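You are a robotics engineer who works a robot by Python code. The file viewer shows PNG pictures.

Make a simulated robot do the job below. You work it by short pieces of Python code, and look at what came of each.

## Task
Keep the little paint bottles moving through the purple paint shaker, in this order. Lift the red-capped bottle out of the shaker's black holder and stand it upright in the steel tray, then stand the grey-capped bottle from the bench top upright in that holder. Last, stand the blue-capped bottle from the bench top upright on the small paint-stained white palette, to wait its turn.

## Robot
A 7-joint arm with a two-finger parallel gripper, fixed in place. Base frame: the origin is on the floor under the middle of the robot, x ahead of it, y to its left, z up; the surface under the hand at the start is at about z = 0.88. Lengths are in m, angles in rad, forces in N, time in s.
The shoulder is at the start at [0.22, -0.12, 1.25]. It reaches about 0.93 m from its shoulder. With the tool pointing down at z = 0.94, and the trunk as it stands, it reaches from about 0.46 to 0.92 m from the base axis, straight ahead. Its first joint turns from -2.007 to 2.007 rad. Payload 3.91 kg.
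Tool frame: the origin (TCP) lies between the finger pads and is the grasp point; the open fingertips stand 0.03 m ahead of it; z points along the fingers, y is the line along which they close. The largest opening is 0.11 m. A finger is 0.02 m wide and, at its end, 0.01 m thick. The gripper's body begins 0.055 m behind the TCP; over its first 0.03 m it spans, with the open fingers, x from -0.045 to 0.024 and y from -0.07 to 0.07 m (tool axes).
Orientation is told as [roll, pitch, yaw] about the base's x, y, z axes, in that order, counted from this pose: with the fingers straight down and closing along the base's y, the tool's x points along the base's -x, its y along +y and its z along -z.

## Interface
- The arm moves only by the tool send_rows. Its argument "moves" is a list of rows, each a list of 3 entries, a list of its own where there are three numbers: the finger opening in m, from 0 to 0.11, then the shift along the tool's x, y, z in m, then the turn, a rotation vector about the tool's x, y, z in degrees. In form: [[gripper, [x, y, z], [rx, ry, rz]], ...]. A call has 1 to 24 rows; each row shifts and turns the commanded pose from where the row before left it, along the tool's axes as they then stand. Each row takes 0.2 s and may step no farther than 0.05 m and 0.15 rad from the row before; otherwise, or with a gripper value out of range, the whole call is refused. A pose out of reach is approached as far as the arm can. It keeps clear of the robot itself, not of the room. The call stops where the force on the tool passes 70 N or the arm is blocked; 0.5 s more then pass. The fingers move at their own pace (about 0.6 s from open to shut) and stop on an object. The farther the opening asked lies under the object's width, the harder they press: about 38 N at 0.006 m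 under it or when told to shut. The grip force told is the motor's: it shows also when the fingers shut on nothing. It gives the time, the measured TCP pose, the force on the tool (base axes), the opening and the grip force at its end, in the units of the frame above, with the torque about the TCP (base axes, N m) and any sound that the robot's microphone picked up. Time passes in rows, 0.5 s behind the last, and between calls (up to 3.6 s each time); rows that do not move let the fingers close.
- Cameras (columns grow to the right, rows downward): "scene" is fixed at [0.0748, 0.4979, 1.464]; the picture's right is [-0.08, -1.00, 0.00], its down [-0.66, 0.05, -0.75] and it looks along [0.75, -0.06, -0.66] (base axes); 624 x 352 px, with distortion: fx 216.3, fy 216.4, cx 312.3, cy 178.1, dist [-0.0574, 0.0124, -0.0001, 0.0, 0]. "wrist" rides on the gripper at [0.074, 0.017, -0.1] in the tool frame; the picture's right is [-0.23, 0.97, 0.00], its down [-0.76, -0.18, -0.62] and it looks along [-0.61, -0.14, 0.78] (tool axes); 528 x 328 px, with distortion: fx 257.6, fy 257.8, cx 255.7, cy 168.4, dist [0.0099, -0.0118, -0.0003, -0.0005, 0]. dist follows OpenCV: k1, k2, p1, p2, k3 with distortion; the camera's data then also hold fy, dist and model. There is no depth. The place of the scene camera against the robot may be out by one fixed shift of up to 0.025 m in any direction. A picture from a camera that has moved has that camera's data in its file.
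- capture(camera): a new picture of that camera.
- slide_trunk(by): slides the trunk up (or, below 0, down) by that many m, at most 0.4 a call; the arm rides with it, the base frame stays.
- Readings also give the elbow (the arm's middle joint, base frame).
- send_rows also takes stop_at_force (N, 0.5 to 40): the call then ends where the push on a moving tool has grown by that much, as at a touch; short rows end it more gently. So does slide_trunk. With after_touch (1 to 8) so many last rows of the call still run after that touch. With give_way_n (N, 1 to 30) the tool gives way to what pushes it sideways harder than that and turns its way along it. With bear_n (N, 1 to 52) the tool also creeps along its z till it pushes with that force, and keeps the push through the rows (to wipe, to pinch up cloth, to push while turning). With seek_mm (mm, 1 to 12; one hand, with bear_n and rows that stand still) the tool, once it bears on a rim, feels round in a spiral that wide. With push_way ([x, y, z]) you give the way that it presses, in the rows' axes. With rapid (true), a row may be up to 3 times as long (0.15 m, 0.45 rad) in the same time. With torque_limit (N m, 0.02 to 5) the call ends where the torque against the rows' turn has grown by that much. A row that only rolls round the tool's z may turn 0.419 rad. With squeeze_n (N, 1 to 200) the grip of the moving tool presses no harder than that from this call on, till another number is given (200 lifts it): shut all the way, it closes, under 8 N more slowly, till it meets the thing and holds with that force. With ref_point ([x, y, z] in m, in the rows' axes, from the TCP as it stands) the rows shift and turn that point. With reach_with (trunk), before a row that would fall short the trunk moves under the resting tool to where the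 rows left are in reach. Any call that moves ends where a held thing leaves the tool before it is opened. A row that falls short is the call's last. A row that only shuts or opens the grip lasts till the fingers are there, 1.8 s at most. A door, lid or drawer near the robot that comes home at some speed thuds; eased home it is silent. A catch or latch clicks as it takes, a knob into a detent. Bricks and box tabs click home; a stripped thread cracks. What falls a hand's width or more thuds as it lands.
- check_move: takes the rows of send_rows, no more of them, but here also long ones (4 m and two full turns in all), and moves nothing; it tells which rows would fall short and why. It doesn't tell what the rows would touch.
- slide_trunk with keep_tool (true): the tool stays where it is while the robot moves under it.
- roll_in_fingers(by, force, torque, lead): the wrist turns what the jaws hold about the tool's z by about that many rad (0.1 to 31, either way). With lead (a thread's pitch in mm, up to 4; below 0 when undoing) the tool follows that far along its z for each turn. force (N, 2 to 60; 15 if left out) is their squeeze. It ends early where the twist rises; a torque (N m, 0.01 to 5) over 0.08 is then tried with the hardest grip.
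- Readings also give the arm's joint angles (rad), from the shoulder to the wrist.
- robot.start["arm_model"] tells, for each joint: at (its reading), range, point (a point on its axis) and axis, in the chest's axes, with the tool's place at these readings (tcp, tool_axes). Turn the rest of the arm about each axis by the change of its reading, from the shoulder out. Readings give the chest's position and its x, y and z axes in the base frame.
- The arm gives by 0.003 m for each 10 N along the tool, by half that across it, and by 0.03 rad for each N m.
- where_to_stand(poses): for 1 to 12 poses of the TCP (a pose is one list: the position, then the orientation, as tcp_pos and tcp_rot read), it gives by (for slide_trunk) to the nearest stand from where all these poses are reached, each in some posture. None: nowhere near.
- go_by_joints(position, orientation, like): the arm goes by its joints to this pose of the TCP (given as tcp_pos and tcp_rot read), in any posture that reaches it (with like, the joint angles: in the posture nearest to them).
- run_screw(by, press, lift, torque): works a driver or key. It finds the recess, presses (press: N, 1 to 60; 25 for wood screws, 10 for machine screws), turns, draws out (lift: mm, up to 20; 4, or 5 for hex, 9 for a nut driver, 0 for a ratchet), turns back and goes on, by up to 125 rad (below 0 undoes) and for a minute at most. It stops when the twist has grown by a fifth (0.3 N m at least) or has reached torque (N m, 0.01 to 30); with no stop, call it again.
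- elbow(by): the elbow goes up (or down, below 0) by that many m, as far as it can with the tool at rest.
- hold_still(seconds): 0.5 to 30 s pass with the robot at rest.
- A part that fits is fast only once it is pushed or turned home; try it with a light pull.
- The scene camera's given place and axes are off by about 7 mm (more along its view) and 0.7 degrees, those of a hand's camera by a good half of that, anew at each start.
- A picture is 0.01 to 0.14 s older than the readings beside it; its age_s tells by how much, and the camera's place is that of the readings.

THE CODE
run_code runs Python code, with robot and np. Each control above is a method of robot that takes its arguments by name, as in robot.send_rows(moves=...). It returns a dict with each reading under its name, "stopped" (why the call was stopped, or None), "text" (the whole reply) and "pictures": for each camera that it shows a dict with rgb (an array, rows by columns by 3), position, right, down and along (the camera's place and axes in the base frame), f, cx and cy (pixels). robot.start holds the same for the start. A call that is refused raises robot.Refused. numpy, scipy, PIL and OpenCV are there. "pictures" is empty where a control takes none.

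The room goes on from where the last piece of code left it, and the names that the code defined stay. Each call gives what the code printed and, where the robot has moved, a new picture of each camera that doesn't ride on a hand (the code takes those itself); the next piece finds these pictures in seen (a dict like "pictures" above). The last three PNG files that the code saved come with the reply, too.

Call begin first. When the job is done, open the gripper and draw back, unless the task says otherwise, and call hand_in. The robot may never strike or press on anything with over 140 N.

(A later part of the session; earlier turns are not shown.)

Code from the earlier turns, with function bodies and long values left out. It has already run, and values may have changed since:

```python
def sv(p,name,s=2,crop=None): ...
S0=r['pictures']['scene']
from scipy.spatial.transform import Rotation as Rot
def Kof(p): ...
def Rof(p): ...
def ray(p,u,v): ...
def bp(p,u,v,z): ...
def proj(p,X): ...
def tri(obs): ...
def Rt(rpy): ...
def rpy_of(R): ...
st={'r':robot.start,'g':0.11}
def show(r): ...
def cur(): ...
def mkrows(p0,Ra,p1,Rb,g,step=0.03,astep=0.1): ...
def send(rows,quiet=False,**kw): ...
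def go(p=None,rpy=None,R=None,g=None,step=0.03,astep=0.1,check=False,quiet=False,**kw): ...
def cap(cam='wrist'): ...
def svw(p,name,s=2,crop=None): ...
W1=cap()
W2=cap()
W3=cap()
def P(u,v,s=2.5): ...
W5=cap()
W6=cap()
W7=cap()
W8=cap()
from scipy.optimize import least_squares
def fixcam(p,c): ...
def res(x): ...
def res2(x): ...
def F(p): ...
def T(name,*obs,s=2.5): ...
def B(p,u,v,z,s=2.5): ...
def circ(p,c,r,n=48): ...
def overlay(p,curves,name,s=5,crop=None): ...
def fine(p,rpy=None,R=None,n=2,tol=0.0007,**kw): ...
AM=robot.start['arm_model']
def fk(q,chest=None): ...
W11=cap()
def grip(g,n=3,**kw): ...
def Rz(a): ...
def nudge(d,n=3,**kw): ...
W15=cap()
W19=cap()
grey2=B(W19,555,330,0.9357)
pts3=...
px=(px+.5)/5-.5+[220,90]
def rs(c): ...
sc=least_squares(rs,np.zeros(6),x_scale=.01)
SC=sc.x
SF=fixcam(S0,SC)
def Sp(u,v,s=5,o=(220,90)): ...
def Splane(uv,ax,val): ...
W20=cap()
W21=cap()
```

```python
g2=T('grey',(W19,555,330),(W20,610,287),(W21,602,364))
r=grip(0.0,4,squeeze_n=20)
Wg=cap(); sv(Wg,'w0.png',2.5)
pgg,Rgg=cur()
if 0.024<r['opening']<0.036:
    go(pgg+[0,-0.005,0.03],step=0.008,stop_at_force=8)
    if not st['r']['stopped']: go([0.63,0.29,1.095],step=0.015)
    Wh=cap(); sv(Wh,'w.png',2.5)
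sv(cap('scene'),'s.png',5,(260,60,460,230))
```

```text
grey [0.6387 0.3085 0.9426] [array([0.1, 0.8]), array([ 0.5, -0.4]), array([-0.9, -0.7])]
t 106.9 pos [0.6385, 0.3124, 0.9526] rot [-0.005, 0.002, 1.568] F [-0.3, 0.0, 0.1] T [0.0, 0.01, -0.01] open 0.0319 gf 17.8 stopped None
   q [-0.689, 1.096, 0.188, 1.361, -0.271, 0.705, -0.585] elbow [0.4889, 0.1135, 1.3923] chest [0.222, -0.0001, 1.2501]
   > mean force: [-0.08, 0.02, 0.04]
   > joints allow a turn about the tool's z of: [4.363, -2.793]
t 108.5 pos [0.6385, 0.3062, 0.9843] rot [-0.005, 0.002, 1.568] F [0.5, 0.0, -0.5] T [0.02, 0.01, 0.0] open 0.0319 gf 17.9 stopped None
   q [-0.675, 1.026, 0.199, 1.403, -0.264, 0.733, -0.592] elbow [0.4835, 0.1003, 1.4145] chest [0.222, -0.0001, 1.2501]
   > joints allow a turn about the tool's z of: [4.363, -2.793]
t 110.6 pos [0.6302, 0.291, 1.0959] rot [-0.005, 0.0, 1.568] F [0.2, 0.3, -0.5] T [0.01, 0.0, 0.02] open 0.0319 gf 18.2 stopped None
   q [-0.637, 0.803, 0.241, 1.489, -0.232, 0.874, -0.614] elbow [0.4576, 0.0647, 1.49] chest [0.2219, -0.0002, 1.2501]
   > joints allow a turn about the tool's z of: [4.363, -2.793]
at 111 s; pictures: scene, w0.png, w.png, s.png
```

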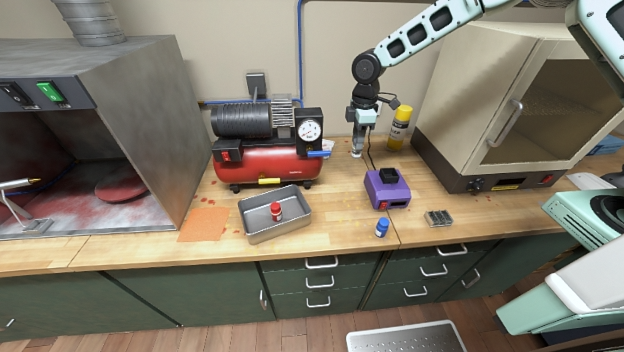

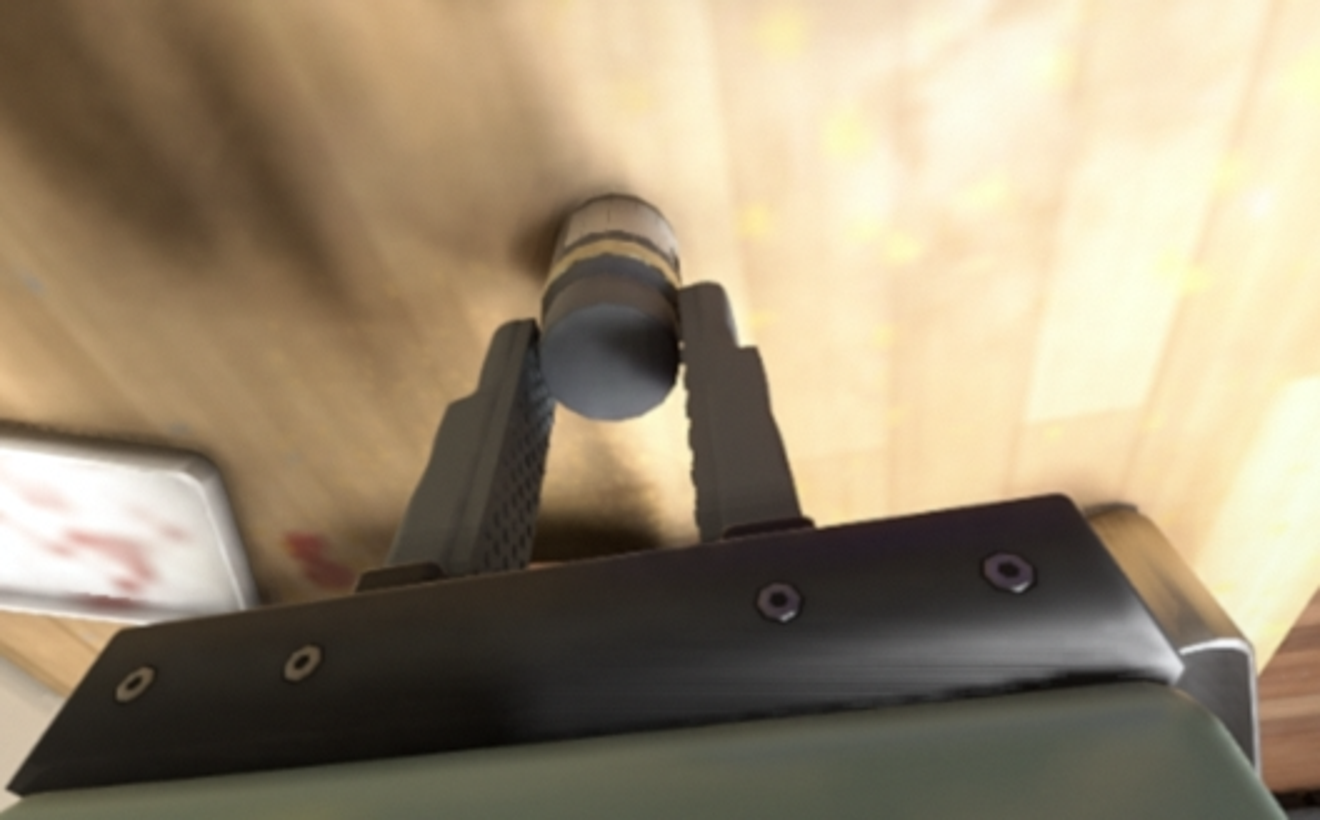

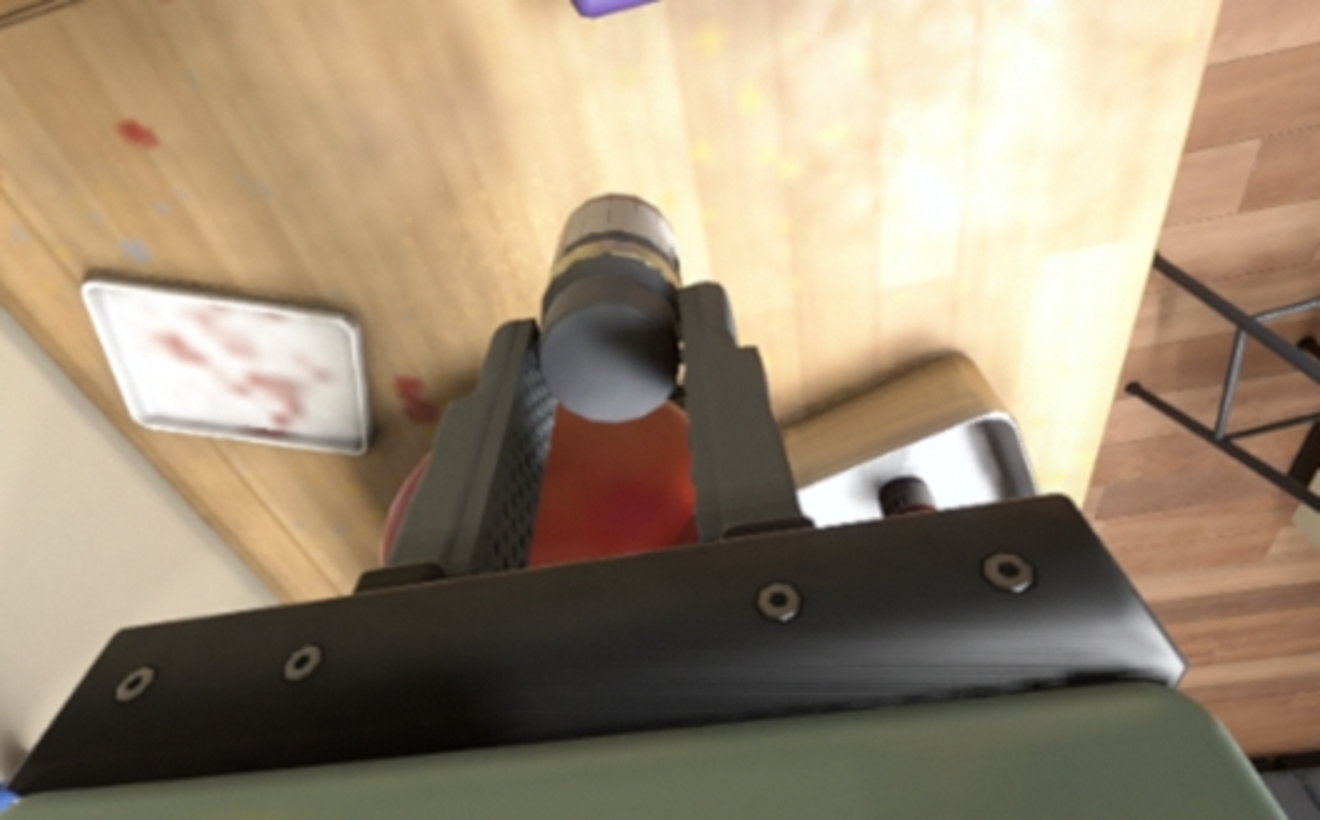

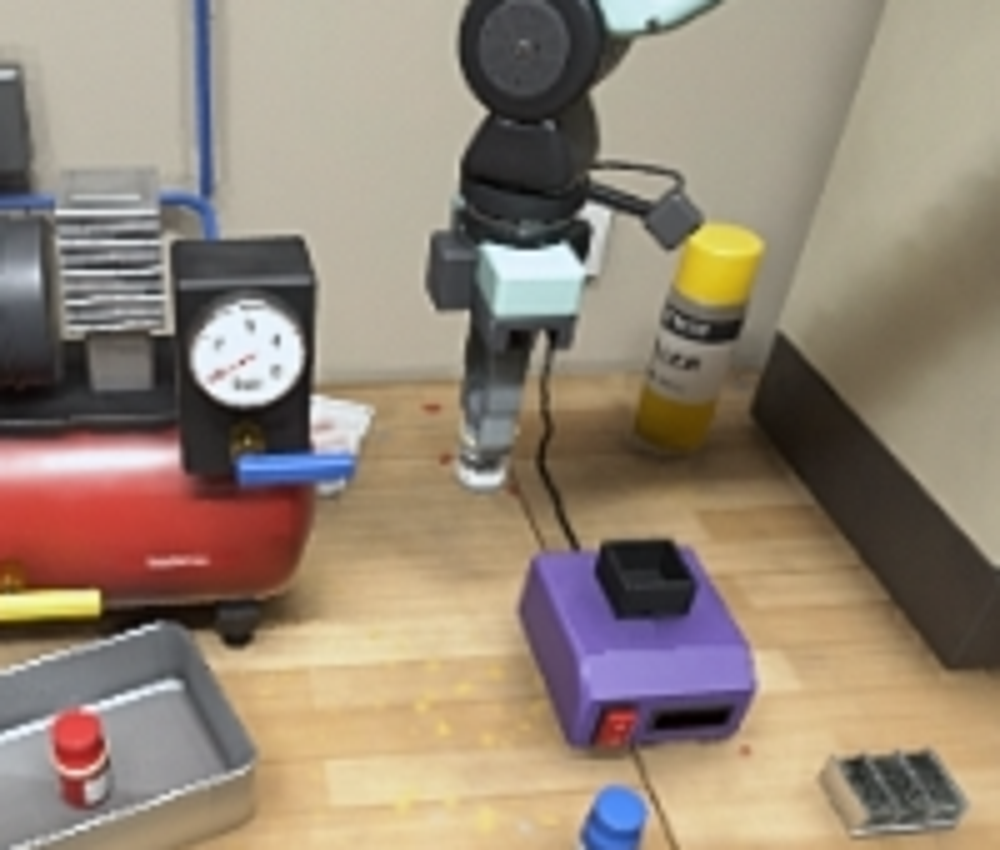

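```python
WhG=Wh
gb=B(Wg,611,360,0.940); print('grey in hand',gb-pgg)
go([0.577,0.1835,1.095],R=Rgg,step=0.015)
fine([0.577,0.1835,1.072],R=Rgg,step=0.008,stop_at_force=4)
W22=cap(); p,R=cur()
bb=p+np.array([0,-0.0015,-0.074])
sq=proj(F(W22),[[0.5768+a,0.1818+b,0.99] for a,b in [(-.024,-.023),(.024,-.023),(.024,.023),(-.024,.023),(-.024,-.023)]])
overlay(W22,[circ(W22,bb,.017),sq],'w.png',6,(160,20,340,190));
sv(cap('scene'),'s.png',8,(340,120,440,220))
```

```text
grey in hand [-0.0017 -0.0033 -0.0126]
t 112.6 pos [0.5791, 0.1828, 1.0961] rot [-0.005, 0.0, 1.569] F [0.6, 0.0, -0.9] T [0.01, 0.01, -0.02] open 0.0319 gf 17.9 stopped None
   q [-0.513, 0.578, 0.248, 1.944, -0.234, 0.641, -0.66] elbow [0.4254, 0.0077, 1.5487] chest [0.2218, -0.0005, 1.2501]
   > joints allow a turn about the tool's z of: [4.538, -3.142]
t 115.6 pos [0.5779, 0.1824, 1.071] rot [-0.006, 0.003, 1.569] F [1.0, -0.2, 0.0] T [-0.05, -0.02, 0.01] open 0.0319 gf 17.9 stopped None
   q [-0.525, 0.628, 0.23, 1.948, -0.255, 0.588, -0.642] elbow [0.4351, 0.0148, 1.5357] chest [0.2219, -0.0004, 1.2501]
   > mean force: [0.04, -0.09, -0.42]
at 116 s; pictures: scene, w.png, s.png
```

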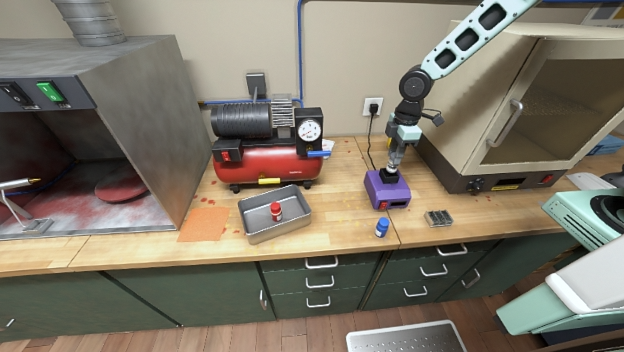

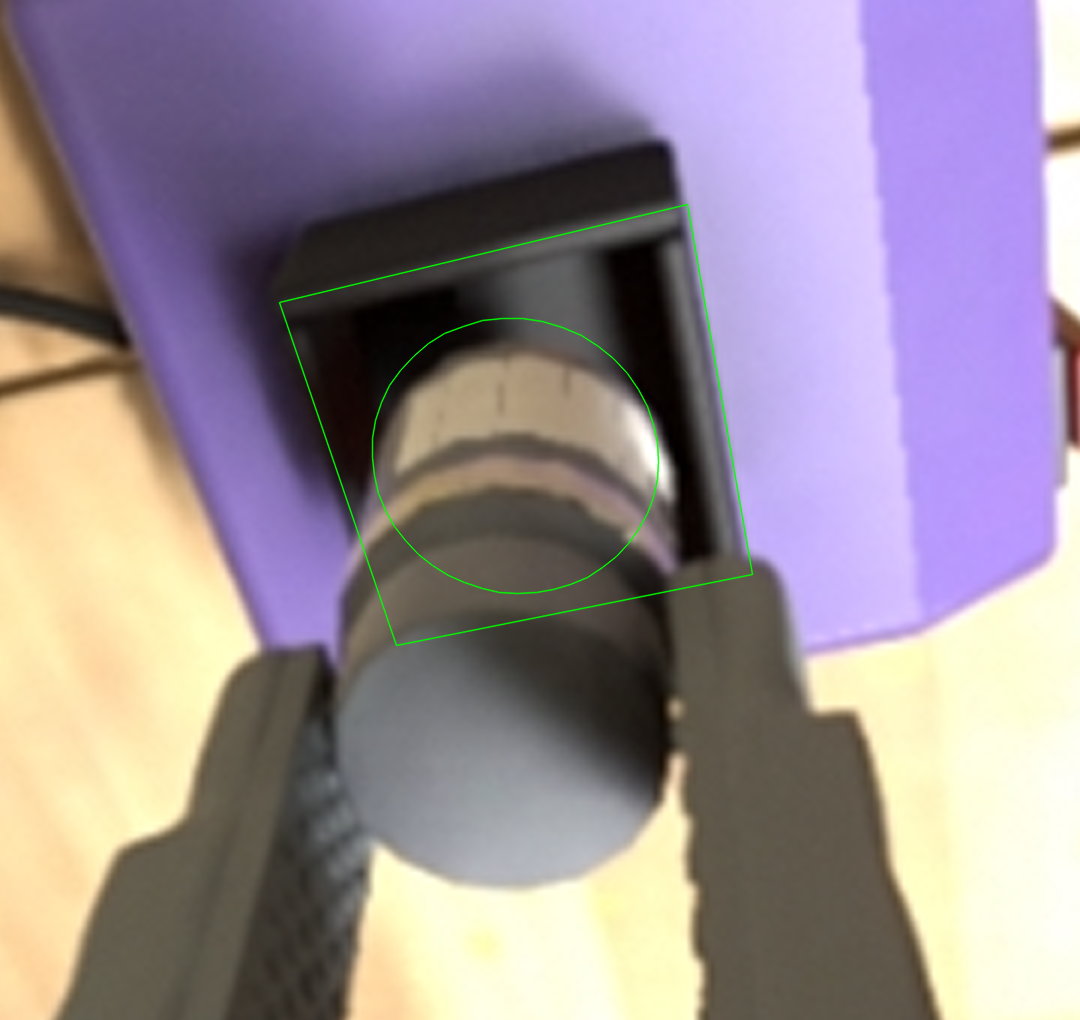

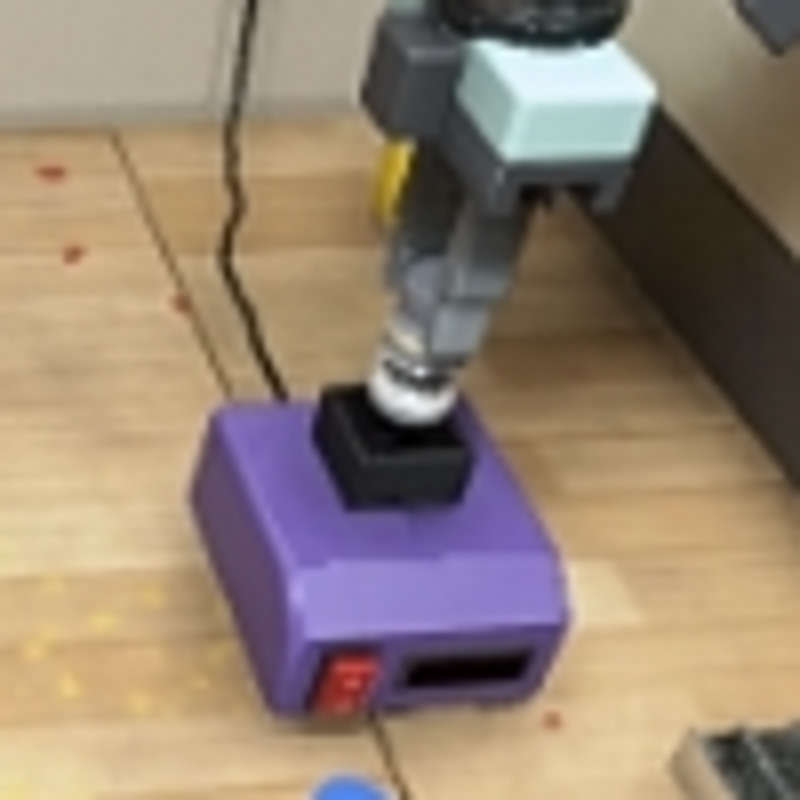

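```python
nudge([0,-0.0013,0],n=2)
R=cur()[1]; d=[float(x) for x in R.T@np.array([0,0,-0.0025])]
r=send([[0.0,d,[0,0,0]]]*20,stop_at_force=3)
st['r']=robot.hold_still(seconds=0.6); show(st['r'])
W23=cap(); overlay(W23,[],'w.png',6,(160,20,340,190));
sv(cap('scene'),'s.png',8,(340,120,440,220))
```

```text
t 116.3 pos [0.5765, 0.1809, 1.0704] rot [-0.006, 0.003, 1.569] F [0.0, 0.1, -1.6] T [0.02, -0.02, 0.01] open 0.0319 gf 17.4 stopped None
   q [-0.524, 0.625, 0.23, 1.957, -0.255, 0.583, -0.644] elbow [0.4343, 0.0152, 1.5398] chest [0.2219, -0.0004, 1.2501]
   > mean force: [-0.2, 0.33, -0.86]
   > joints allow a turn about the tool's z of: [4.887, -3.142]
t 120.1 pos [0.5792, 0.1818, 1.0342] rot [-0.006, 0.003, 1.569] F [0.3, -0.3, -0.7] T [0.01, -0.01, 0.0] open 0.0319 gf 18.1 stopped stopped in row 17: the force on the tool changed by as much as was asked; the commanded pose now lies on the row's line, as far along as the tool got
   q [-0.545, 0.702, 0.202, 1.955, -0.281, 0.508, -0.621] elbow [0.4497, 0.03, 1.5181] chest [0.2219, -0.0004, 1.2501]
   > joints allow a turn about the tool's z of: [4.887, -3.142]
   > stopped in row 17: the force on the tool changed by as much as was asked; the commanded pose now lies on the row's line, as far along as the tool got
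t 120.7 pos [0.5777, 0.181, 1.0344] rot [-0.006, 0.003, 1.569] F [-0.3, -0.3, -0.9] T [0.02, 0.0, -0.03] open 0.0319 gf 17.4 stopped None
   q [-0.546, 0.7, 0.202, 1.958, -0.281, 0.506, -0.62] elbow [0.45, 0.0284, 1.5159] chest [0.2219, -0.0004, 1.2501]
   > mean force: [0.03, 0.07, -0.59]
at 121 s; pictures: scene, w.png, s.png
```

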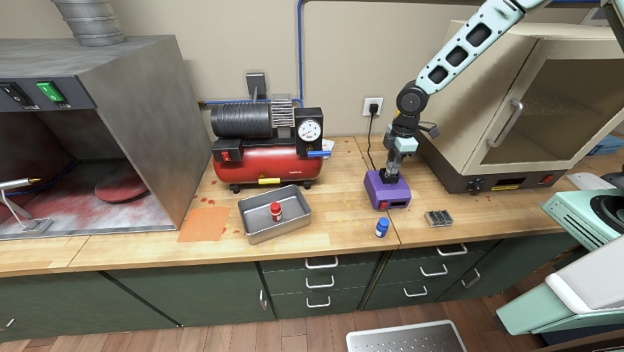

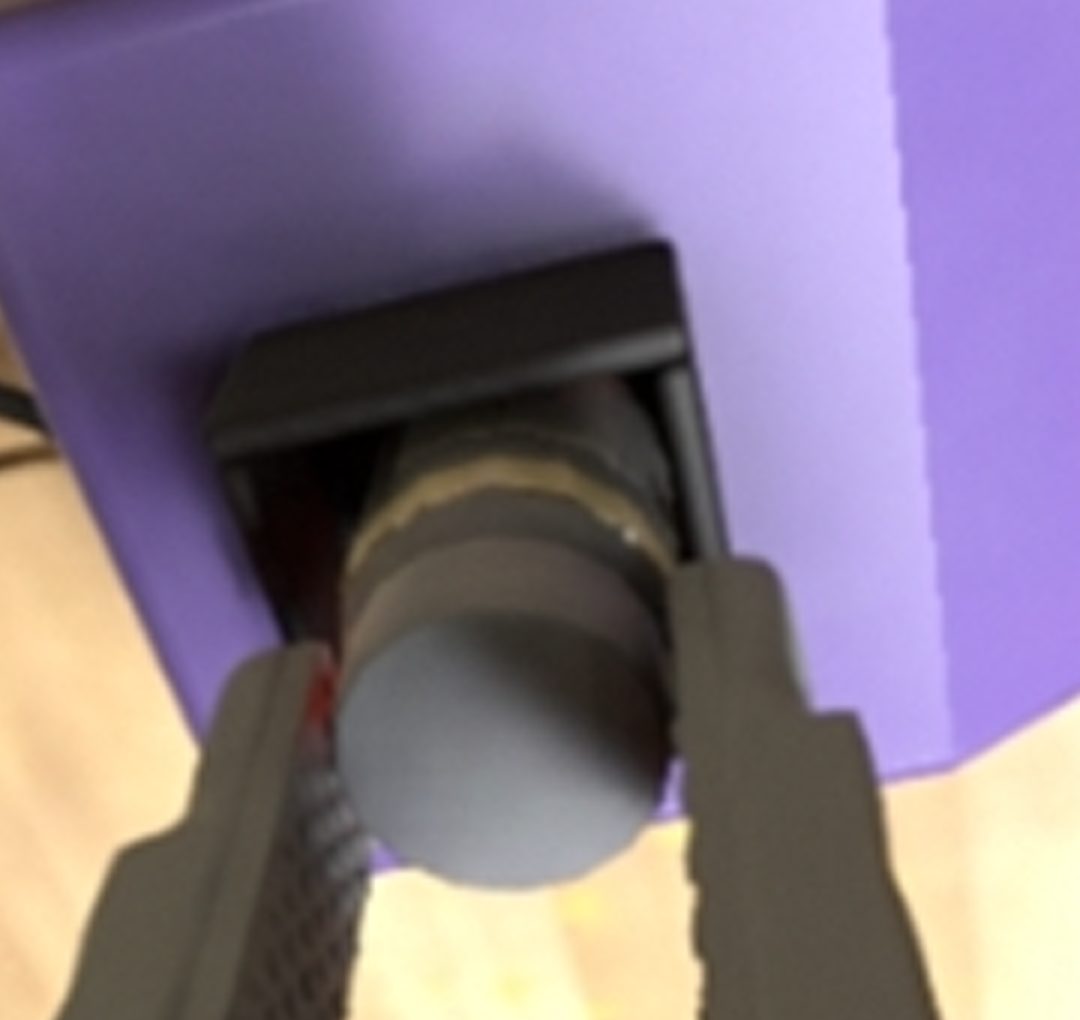

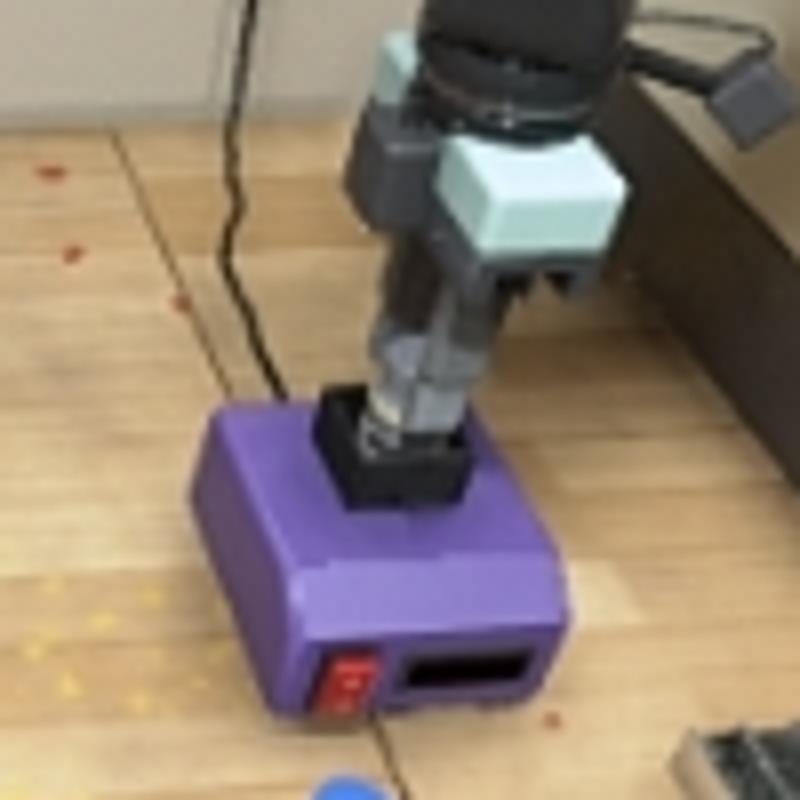

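```python
r=nudge([0,0,-0.0012])
grip(0.038,2,quiet=True); grip(0.056,2)
p0,_=cur()
go(p0+[0,0,0.05],step=0.01,stop_at_force=6)
W24=cap(); sv(W24,'w.png',2.5)
go([0.54,0.21,1.10],[0,0,0.8],step=0.015,quiet=True)
go([0.52,0.22,1.10],[0,0,0.3],step=0.015)
st['r']=robot.hold_still(seconds=0.5)
W25=cap(); sv(W25,'w2.png',2.5)
sv(cap('scene'),'s.png',5,(220,90,480,260))
```

```text
t 121.6 pos [0.5777, 0.181, 1.0343] rot [-0.006, 0.003, 1.569] F [0.0, 0.3, 2.1] T [0.0, 0.0, 0.04] open 0.0319 gf 18.1 stopped None
   q [-0.546, 0.702, 0.202, 1.957, -0.281, 0.506, -0.62] elbow [0.4509, 0.0281, 1.5165] chest [0.2218, -0.0004, 1.2502]
   > mean force: [0.08, -0.28, 1.7]
   > joints allow a turn about the tool's z of: [4.887, -3.142]
t 123.7 pos [0.5772, 0.1816, 1.0319] rot [-0.002, 0.002, 1.569] F [0.2, 1.1, -0.6] T [0.03, -0.01, 0.01] open 0.0559 gf 0.1 stopped None
   q [-0.545, 0.703, 0.206, 1.955, -0.279, 0.51, -0.621] elbow [0.45, 0.0282, 1.5175] chest [0.2219, -0.0004, 1.2501]
   > mean force: [0.1, 0.1, -0.02]
   > joints allow a turn about the tool's z of: [4.887, -3.142]
t 126.2 pos [0.578, 0.1823, 1.0837] rot [0.0, 0.002, 1.569] F [0.6, -0.3, 0.1] T [0.0, 0.0, -0.01] open 0.0559 gf 0.0 stopped None
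   q [-0.51, 0.604, 0.248, 1.948, -0.246, 0.62, -0.653] elbow [0.432, 0.0087, 1.5456] chest [0.2219, -0.0004, 1.2501]
   > joints allow a turn about the tool's z of: [4.538, -3.142]
t 129.9 pos [0.5191, 0.2206, 1.0959] rot [0.0, -0.002, 0.302] F [-0.2, 0.6, -0.4] T [0.0, -0.01, 0.02] open 0.0559 gf 0.0 stopped None
   q [-0.902, 0.538, -0.063, 1.995, 0.054, 0.609, 0.501] elbow [0.3635, 0.0578, 1.5573] chest [0.2217, -0.0003, 1.2502]
   > joints allow a turn about the tool's z of: [2.967, -4.538]
at 130 s; pictures: scene, w.png, w2.png, s.png
```

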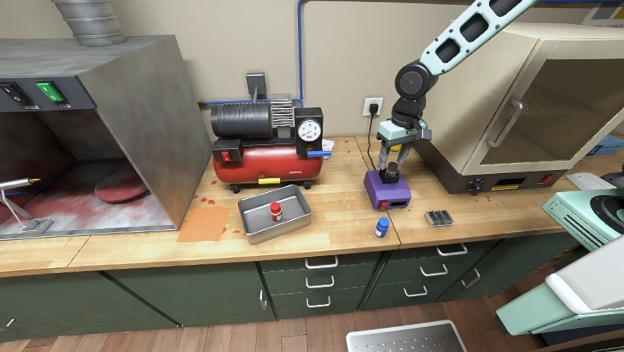

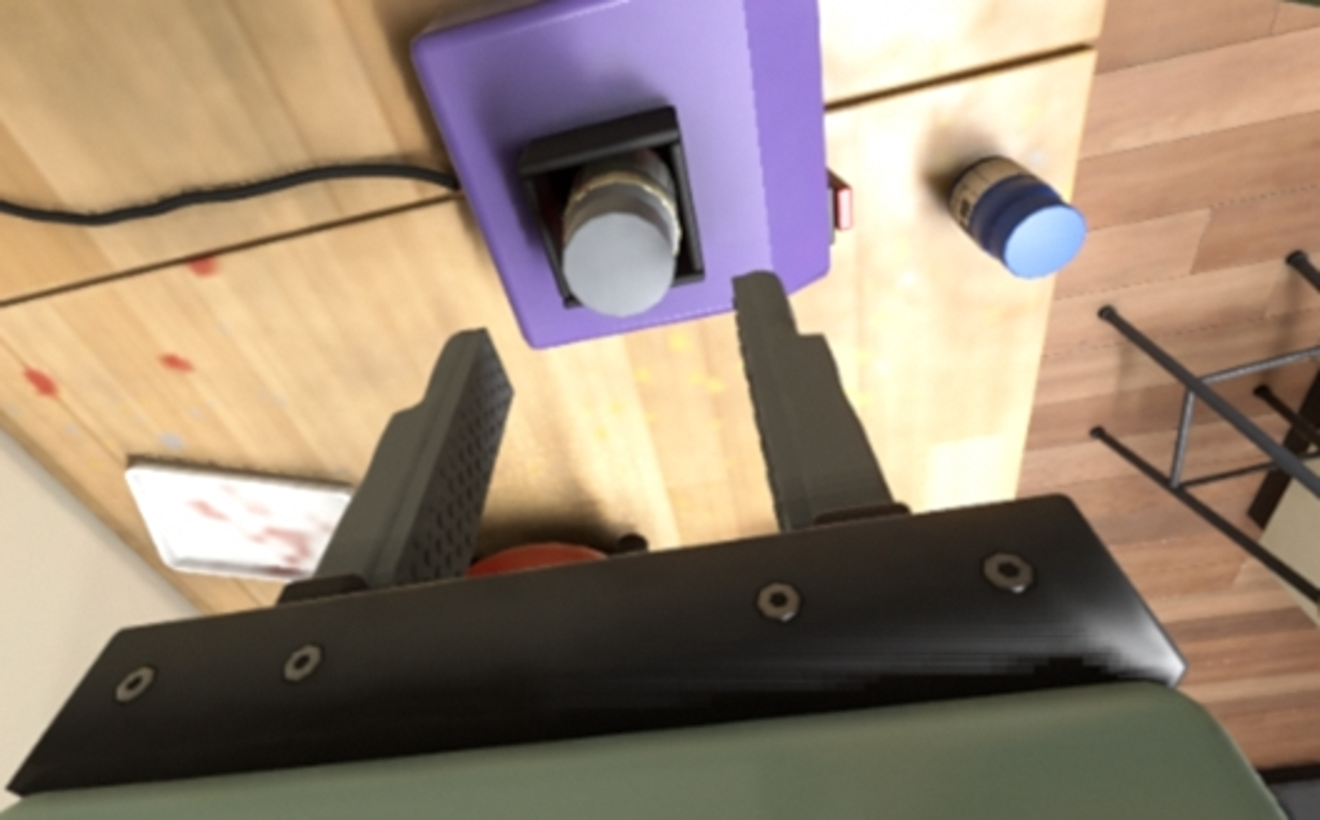

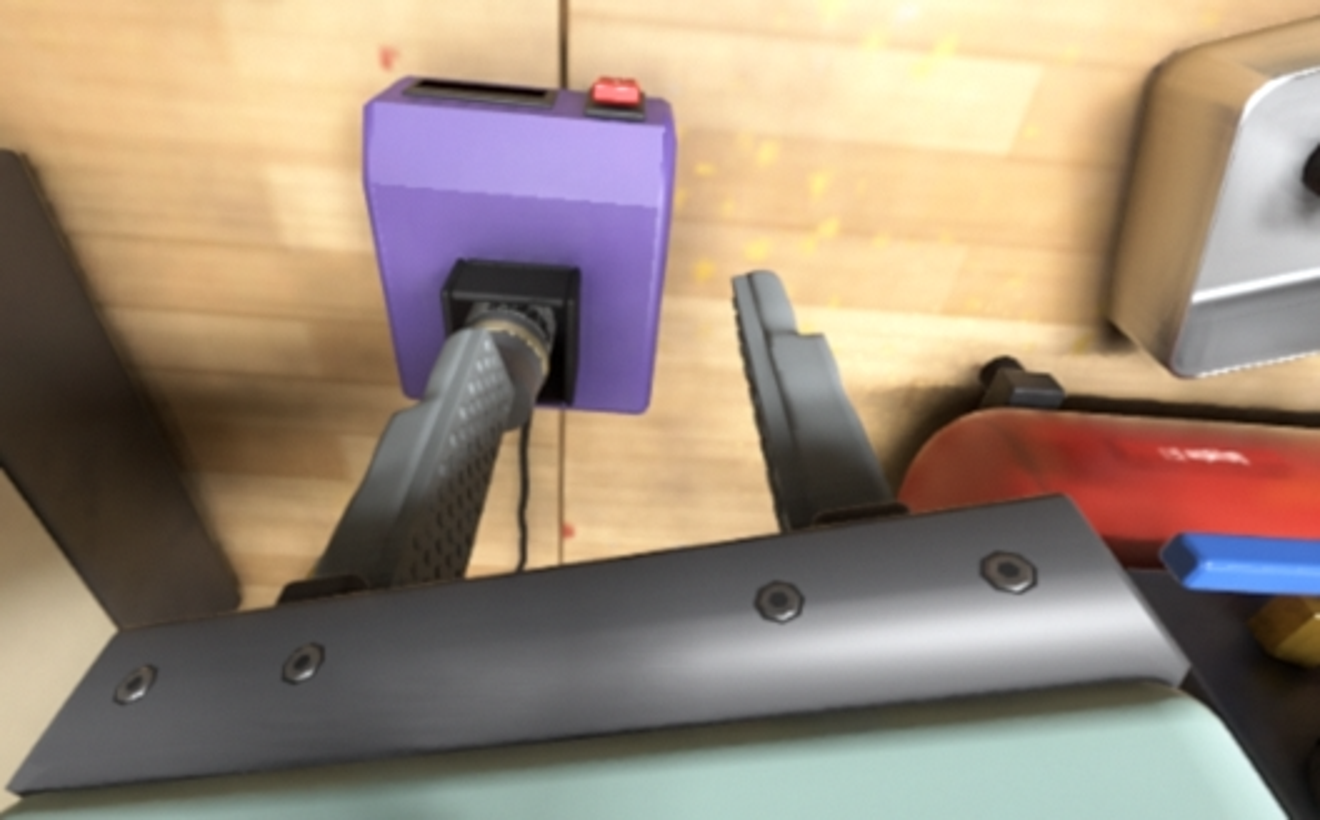

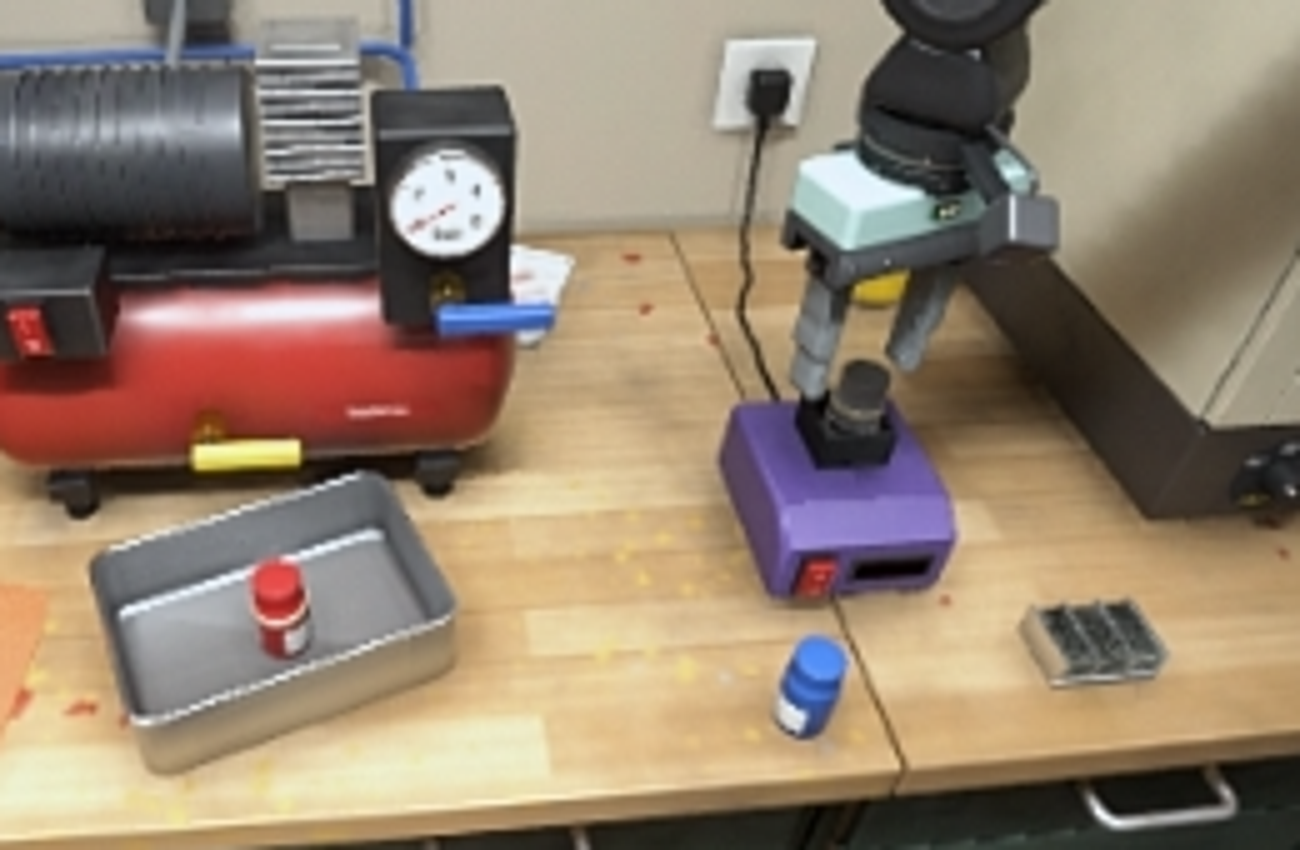

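```python
c1=T('pal far right',(WhG,84,285),(W3,826,373),(W15,77,464),(W24,125,470))
c2=T('pal near right',(WhG,357,320),(W3,903,197),(W19,283,405),(W11,975,323))
c3=T('pal near left',(WhG,365,452),(W3,1040,224),(W19,300,546),(W11,1113,345))
c4=T('pal far left',(WhG,135,424),(W15,125,570),(W19,38,518),(W11,972,446))
pal=(c1+c2+c3+c4)/4; print('pal',pal,np.linalg.norm(c1-c2),np.linalg.norm(c2-c3),np.arctan2(*(c1-c2)[[1,0]]))
T('blue',(W15,1086,210),(W24,1044,241),(W5,685,160),(W6,132,253),(W7,881,83),(W8,374,71))
def seqrows(seq,g=0.06):
    p,R=cur();rows=[]
    for p1,R1 in seq:
        p1=np.array(p1,float)
        rows.append([g,[float(x) for x in R.T@(p1-p)],[float(x) for x in np.degrees(Rot.from_matrix(R.T@R1).as_rotvec())]]);p,R=p1,R1
    return rows
for th in (0.8,):
  for yaw in (0.0,0.4,0.75,1.2,1.57):
    Rb=Rt([0,-th,yaw]);Rpl=Rt([0,-th,0.75])
    pk=np.array([0.4204,0.2446,0.906])-0.018*Rb[:,2]; pl=np.array([pal[0],pal[1],0.909])-0.018*Rpl[:,2]
    seq=[([0.48,0.26,1.03],Rb),(pk+[0,0,0.07],Rb),(pk,Rb),(pk+[0,0,0.05],Rb),([0.49,0.28,1.05],Rb),([0.6,0.27,1.10],Rpl),([0.76,0.28,1.07],Rpl),(pl+[0,0,0.06],Rpl),(pl,Rpl)]
    print(th,yaw,robot.check_move(moves=seqrows(seq))['text'])
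```

```text
pal far right [0.9262 0.3011 0.891 ] [array([-0.2, -0.9]), array([0.3, 0.3]), array([-0.7,  1.1]), array([ 1. , -0.8])]
pal near right [0.8044 0.3569 0.8785] [array([-0.8, -1. ]), array([-0.8, -0.7]), array([-1.8,  1.9]), array([ 1.1, -1.3])]
pal near left [0.8365 0.4388 0.8929] [array([ 0. , -0.4]), array([-0.6, -0.1]), array([-1.2,  0.7]), array([ 1. , -0.6])]
pal far left [0.9655 0.388  0.8909] [array([ 0. , -0.9]), array([-0.4, -0.2]), array([-0.7, -0.4]), array([1.4, 0.1])]
pal [0.8831 0.3712 0.8883] 0.13453093818280581 0.08917288027196997 -0.429477820525925
blue [0.4201 0.2445 0.9374] [array([-1.9,  1.8]), array([ 0.2, -0.4]), array([-1.1, -0.4]), array([-1.1, -0.6]), array([-1. ,  0.6]), array([-0.6, -0.4])]
0.8 0.0 every row is in reach
0.8 0.4 every row is in reach
0.8 0.75 every row is in reach
0.8 1.2 every row is in reach
0.8 1.57 every row is in reach
at 130 s; pictures: scene
```

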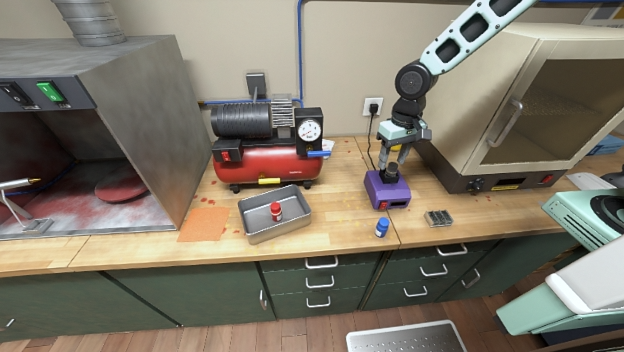

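```python
blue=np.array([0.4202,0.2446,0.9374])
Rb=Rt([0,-0.8,0.75])
pk=np.array([0.4202,0.2446,0.907])-0.018*Rb[:,2]
go([0.49,0.28,1.04],R=Rb,g=0.07,step=0.012,astep=0.06)
if not st['r']['stopped']:
    fine(pk+[0,0,0.075],R=Rb,step=0.012,stop_at_force=8)
W26=cap(); overlay(W26,[circ(W26,blue,.016),circ(W26,[*blue[:2],.878],.0175)],'w.png',2.5);
sv(cap('scene'),'s.png',4,(300,60,624,300))
```

```text
t 134.5 pos [0.4908, 0.2764, 1.0461] rot [0.012, -0.738, 0.707] F [-0.4, -0.5, 0.1] T [-0.01, 0.0, 0.0] open 0.07 gf 0.0 stopped stopped in row 16: the arm was blocked (arm near the robot's body); the commanded pose is now the measured one
   q [-1.398, 0.698, -0.377, 2.347, 0.127, -0.552, 0.344] elbow [0.2826, 0.1465, 1.5198] chest [0.2194, 0.0005, 1.2506]
   > joints allow a turn about the tool's z of: [4.712, 0.0]
   > stops so far: 1
   > stopped in row 16: the arm was blocked (arm near the robot's body); the commanded pose is now the measured one
at 134 s; pictures: scene, w.png, s.png
```

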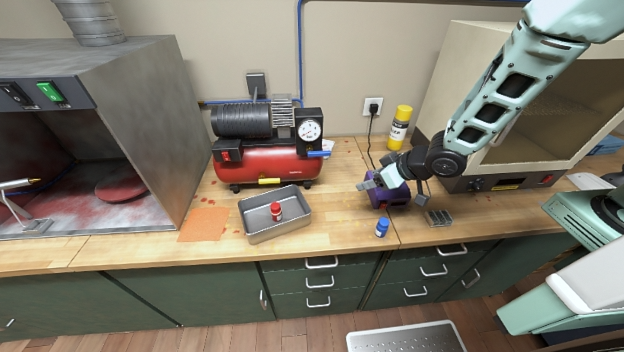

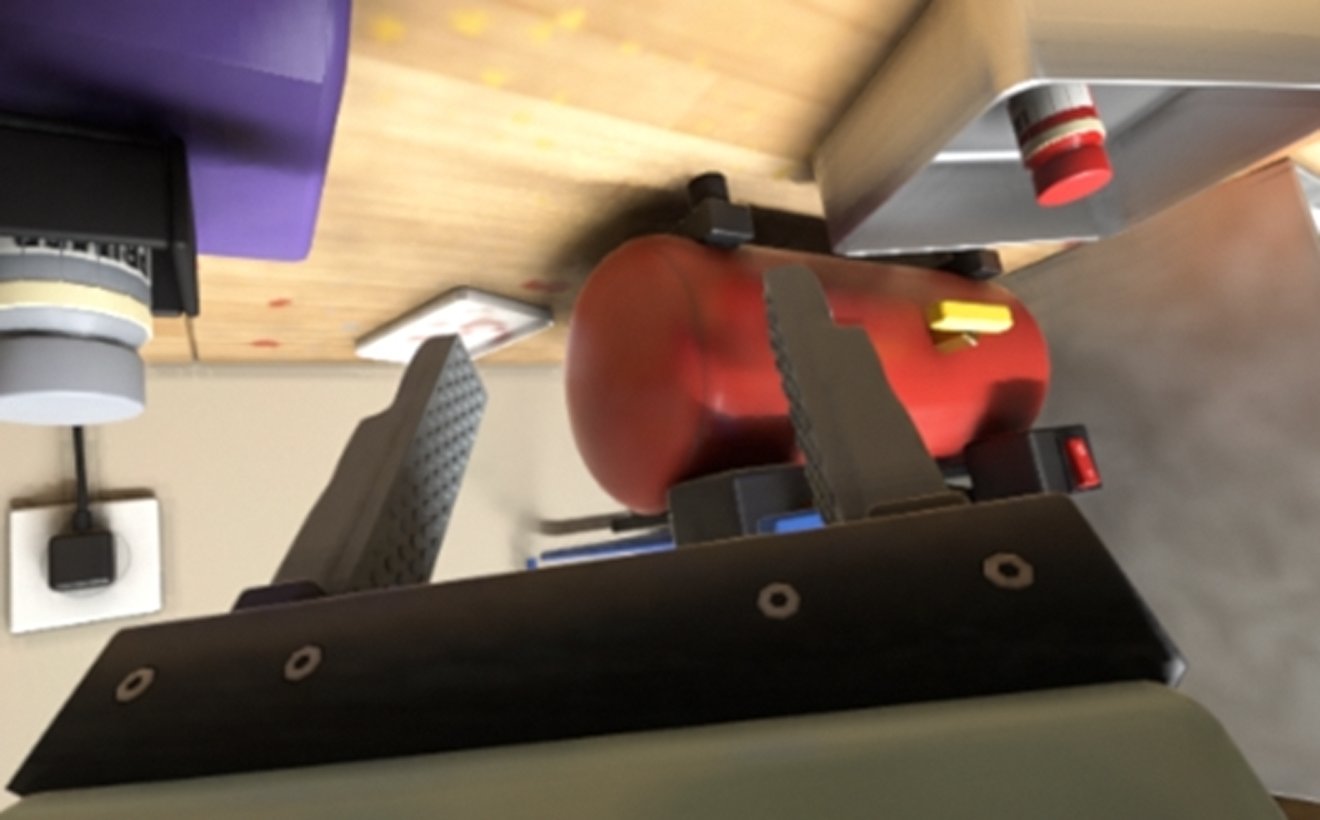

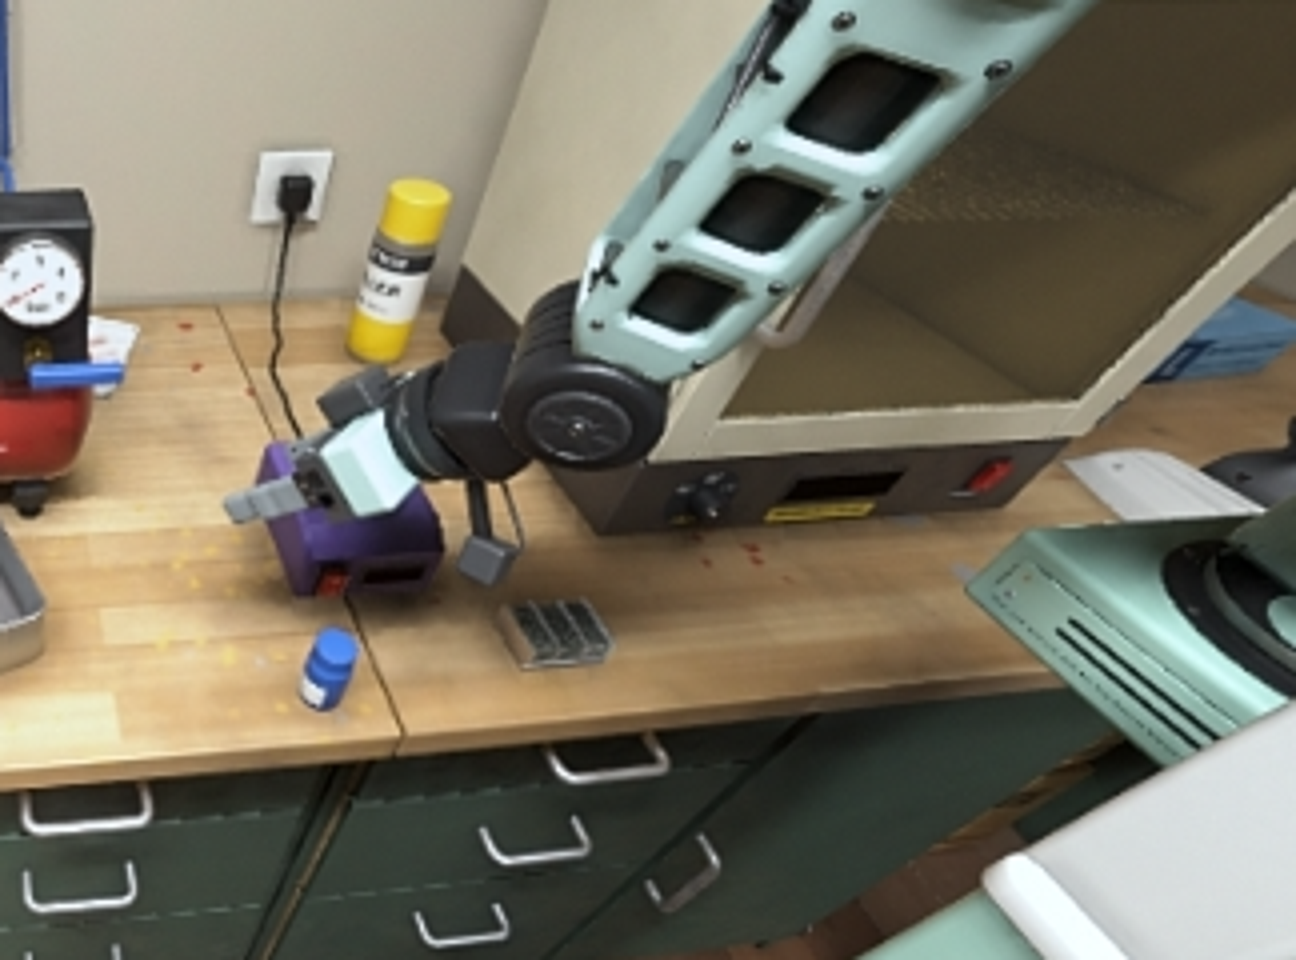

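```python
rng=np.array(AM['range'])
def ik(p,R,q0,q3,chest=None):
    def f(q):
        pp_,RR_,_=fk(q,chest); return np.r_[(pp_-p)*10,Rot.from_matrix(RR_.T@R).as_rotvec(),(q[2]-q3)*0.05,(q-q0)*1e-4]
    s_=least_squares(f,np.clip(q0,rng[:,0]+1e-3,rng[:,1]-1e-3),bounds=(rng[:,0],rng[:,1])); 
    return s_.x,np.linalg.norm(s_.fun[:6])
q0=np.array(st['r']['joint angles'])
for dz in (0,0.1):
  ch=np.array([0.22,0,1.25+dz])
  for yaw in (0.75,1.2):
    Rb=Rt([0,-0.8,yaw]); pk=np.array([0.4202,0.2446,0.907])-0.018*Rb[:,2]
    for h in (0,0.075):
        q,e=ik(pk+[0,0,h],Rb,q0,0.2,ch); print(dz,yaw,h,q,round(e,4),fk(q,ch)[2][3],fk(q,ch)[2][5])
print(robot.check_move(moves=seqrows([([0.49,0.28,1.04],Rt([0,-0.8,1.2]))]))['text'])
```

```text
0 0.75 0 [-1.0373  1.1145  0.2     2.4205  0.4197 -1.2229 -0.0158] 0.0 [0.3953 0.1937 1.3851] [0.3031 0.1356 1.0624]
0 0.75 0.075 [-1.0577  0.8593  0.2     2.533   0.4777 -1.0821 -0.0341] 0.0 [0.3664 0.1576 1.4713] [0.3031 0.1356 1.1374]
0 1.2 0 [-0.764   1.1245  0.2     2.4467 -0.1273 -1.1709 -0.3236] 0.0 [0.4742 0.1355 1.3815] [0.3622 0.0956 1.0624]
0 1.2 0.075 [-0.7864  0.865   0.2     2.5619 -0.1082 -1.0422 -0.2516] 0.0 [0.4361 0.1088 1.4696] [0.3622 0.0956 1.1374]
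0.1 0.75 0 [-1.0052  1.4097  0.2     2.2086  0.3549 -1.309  -0.0386] 0.0 [0.418  0.2078 1.3748] [0.3031 0.1356 1.0624]
0.1 0.75 0.075 [-1.0294  1.1927  0.2     2.3735  0.4028 -1.2546 -0.0179] 0.0 [0.4026 0.2004 1.4566] [0.3031 0.1356 1.1374]
0.1 1.2 0 [-0.729   1.4211  0.2     2.2315 -0.1747 -1.2307 -0.3944] 0.0 [0.4998 0.1414 1.3705] [0.3622 0.0956 1.0624]
0.1 1.2 0.075 [-0.7554  1.2034  0.2     2.3988 -0.1376 -1.1965 -0.3441] 0.0 [0.4831 0.1396 1.4527] [0.3622 0.0956 1.1374]
every row is in reach
at 134 s; pictures: scene
```

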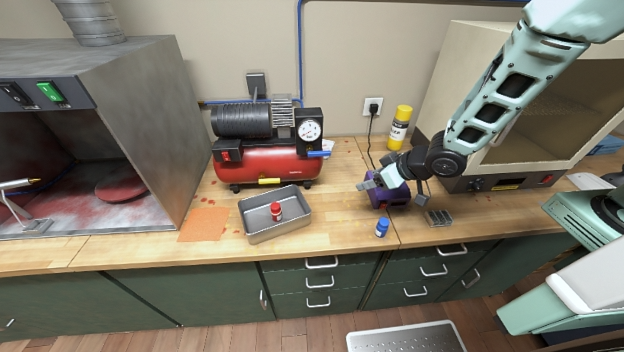

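```python
Rb=Rt([0,-0.8,1.2]); pk=np.array([0.4202,0.2446,0.907])-0.018*Rb[:,2]
go([0.49,0.29,1.05],R=Rb,g=0.062,step=0.012,astep=0.05)
if not st['r']['stopped']:
    r=robot.elbow(by=0.03); st['r']=r; show(r)
    r=robot.slide_trunk(by=0.06,keep_tool=True); st['r']=r; show(r)
```

```text
t 137.1 pos [0.4909, 0.2906, 1.0498] rot [0.004, -0.806, 1.2] F [-1.0, -0.4, 0.1] T [-0.02, 0.02, 0.03] open 0.0619 gf 0.1 stopped None
   q [-1.136, 0.696, -0.274, 2.344, -0.476, -0.757, 0.293] elbow [0.3454, 0.1252, 1.5193] chest [0.2212, -0.0004, 1.2493]
   > joints allow a turn about the tool's z of: [5.236, -0.873]
   > stops so far: 1
t 138.2 pos [0.4914, 0.2904, 1.0495] rot [0.002, -0.806, 1.2] F [0.4, 0.0, -0.4] T [0.0, 0.0, -0.05] open 0.0619 gf 0.1 stopped None
   q [-0.913, 0.677, -0.019, 2.342, -0.356, -0.695, 0.073] elbow [0.3858, 0.0939, 1.5244] chest [0.2209, 0.0003, 1.2501]
   > out of reach, approached as far as the arm can: row 1
   > stops so far: 1
t 139.7 pos [0.4918, 0.2896, 1.0497] rot [-0.001, -0.808, 1.201] F [0.0, 0.2, 0.0] T [-0.01, 0.0, -0.04] open 0.0619 gf 0.0 stopped None
   q [-0.925, 0.853, -0.03, 2.295, -0.316, -0.82, 0.026] elbow [0.4073, 0.13, 1.5316] chest [0.2203, 0.0, 1.3094]
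   > stops so far: 1
at 140 s; pictures: scene
```

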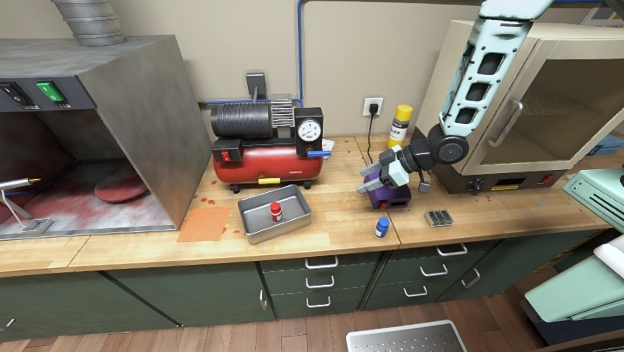

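```python
print(robot.check_move(moves=seqrows([(pk+[0,0,0.07],Rb),(pk,Rb)]))['text'])
fine(pk+[0,0,0.07],R=Rb,step=0.012,stop_at_force=8)
W26=cap(); overlay(W26,[circ(W26,blue,.016),circ(W26,[*blue[:2],.878],.0175)],'w.png',2.5);
sv(cap('scene'),'s.png',4,(300,60,624,300))
```

```text
every row is in reach
t 146.4 pos [0.4171, 0.2336, 0.9887] rot [-0.001, -0.799, 1.202] F [0.0, -0.3, 0.8] T [0.01, 0.03, 0.03] open 0.0619 gf 0.0 stopped None
   q [-1.009, 1.066, -0.021, 2.464, -0.169, -1.182, -0.066] elbow [0.411, 0.1805, 1.461] chest [0.2215, 0.0004, 1.31]
   > mean force: [0.28, -0.04, -0.03]
   > stops so far: 1
at 146 s; pictures: scene, w.png, s.png
```

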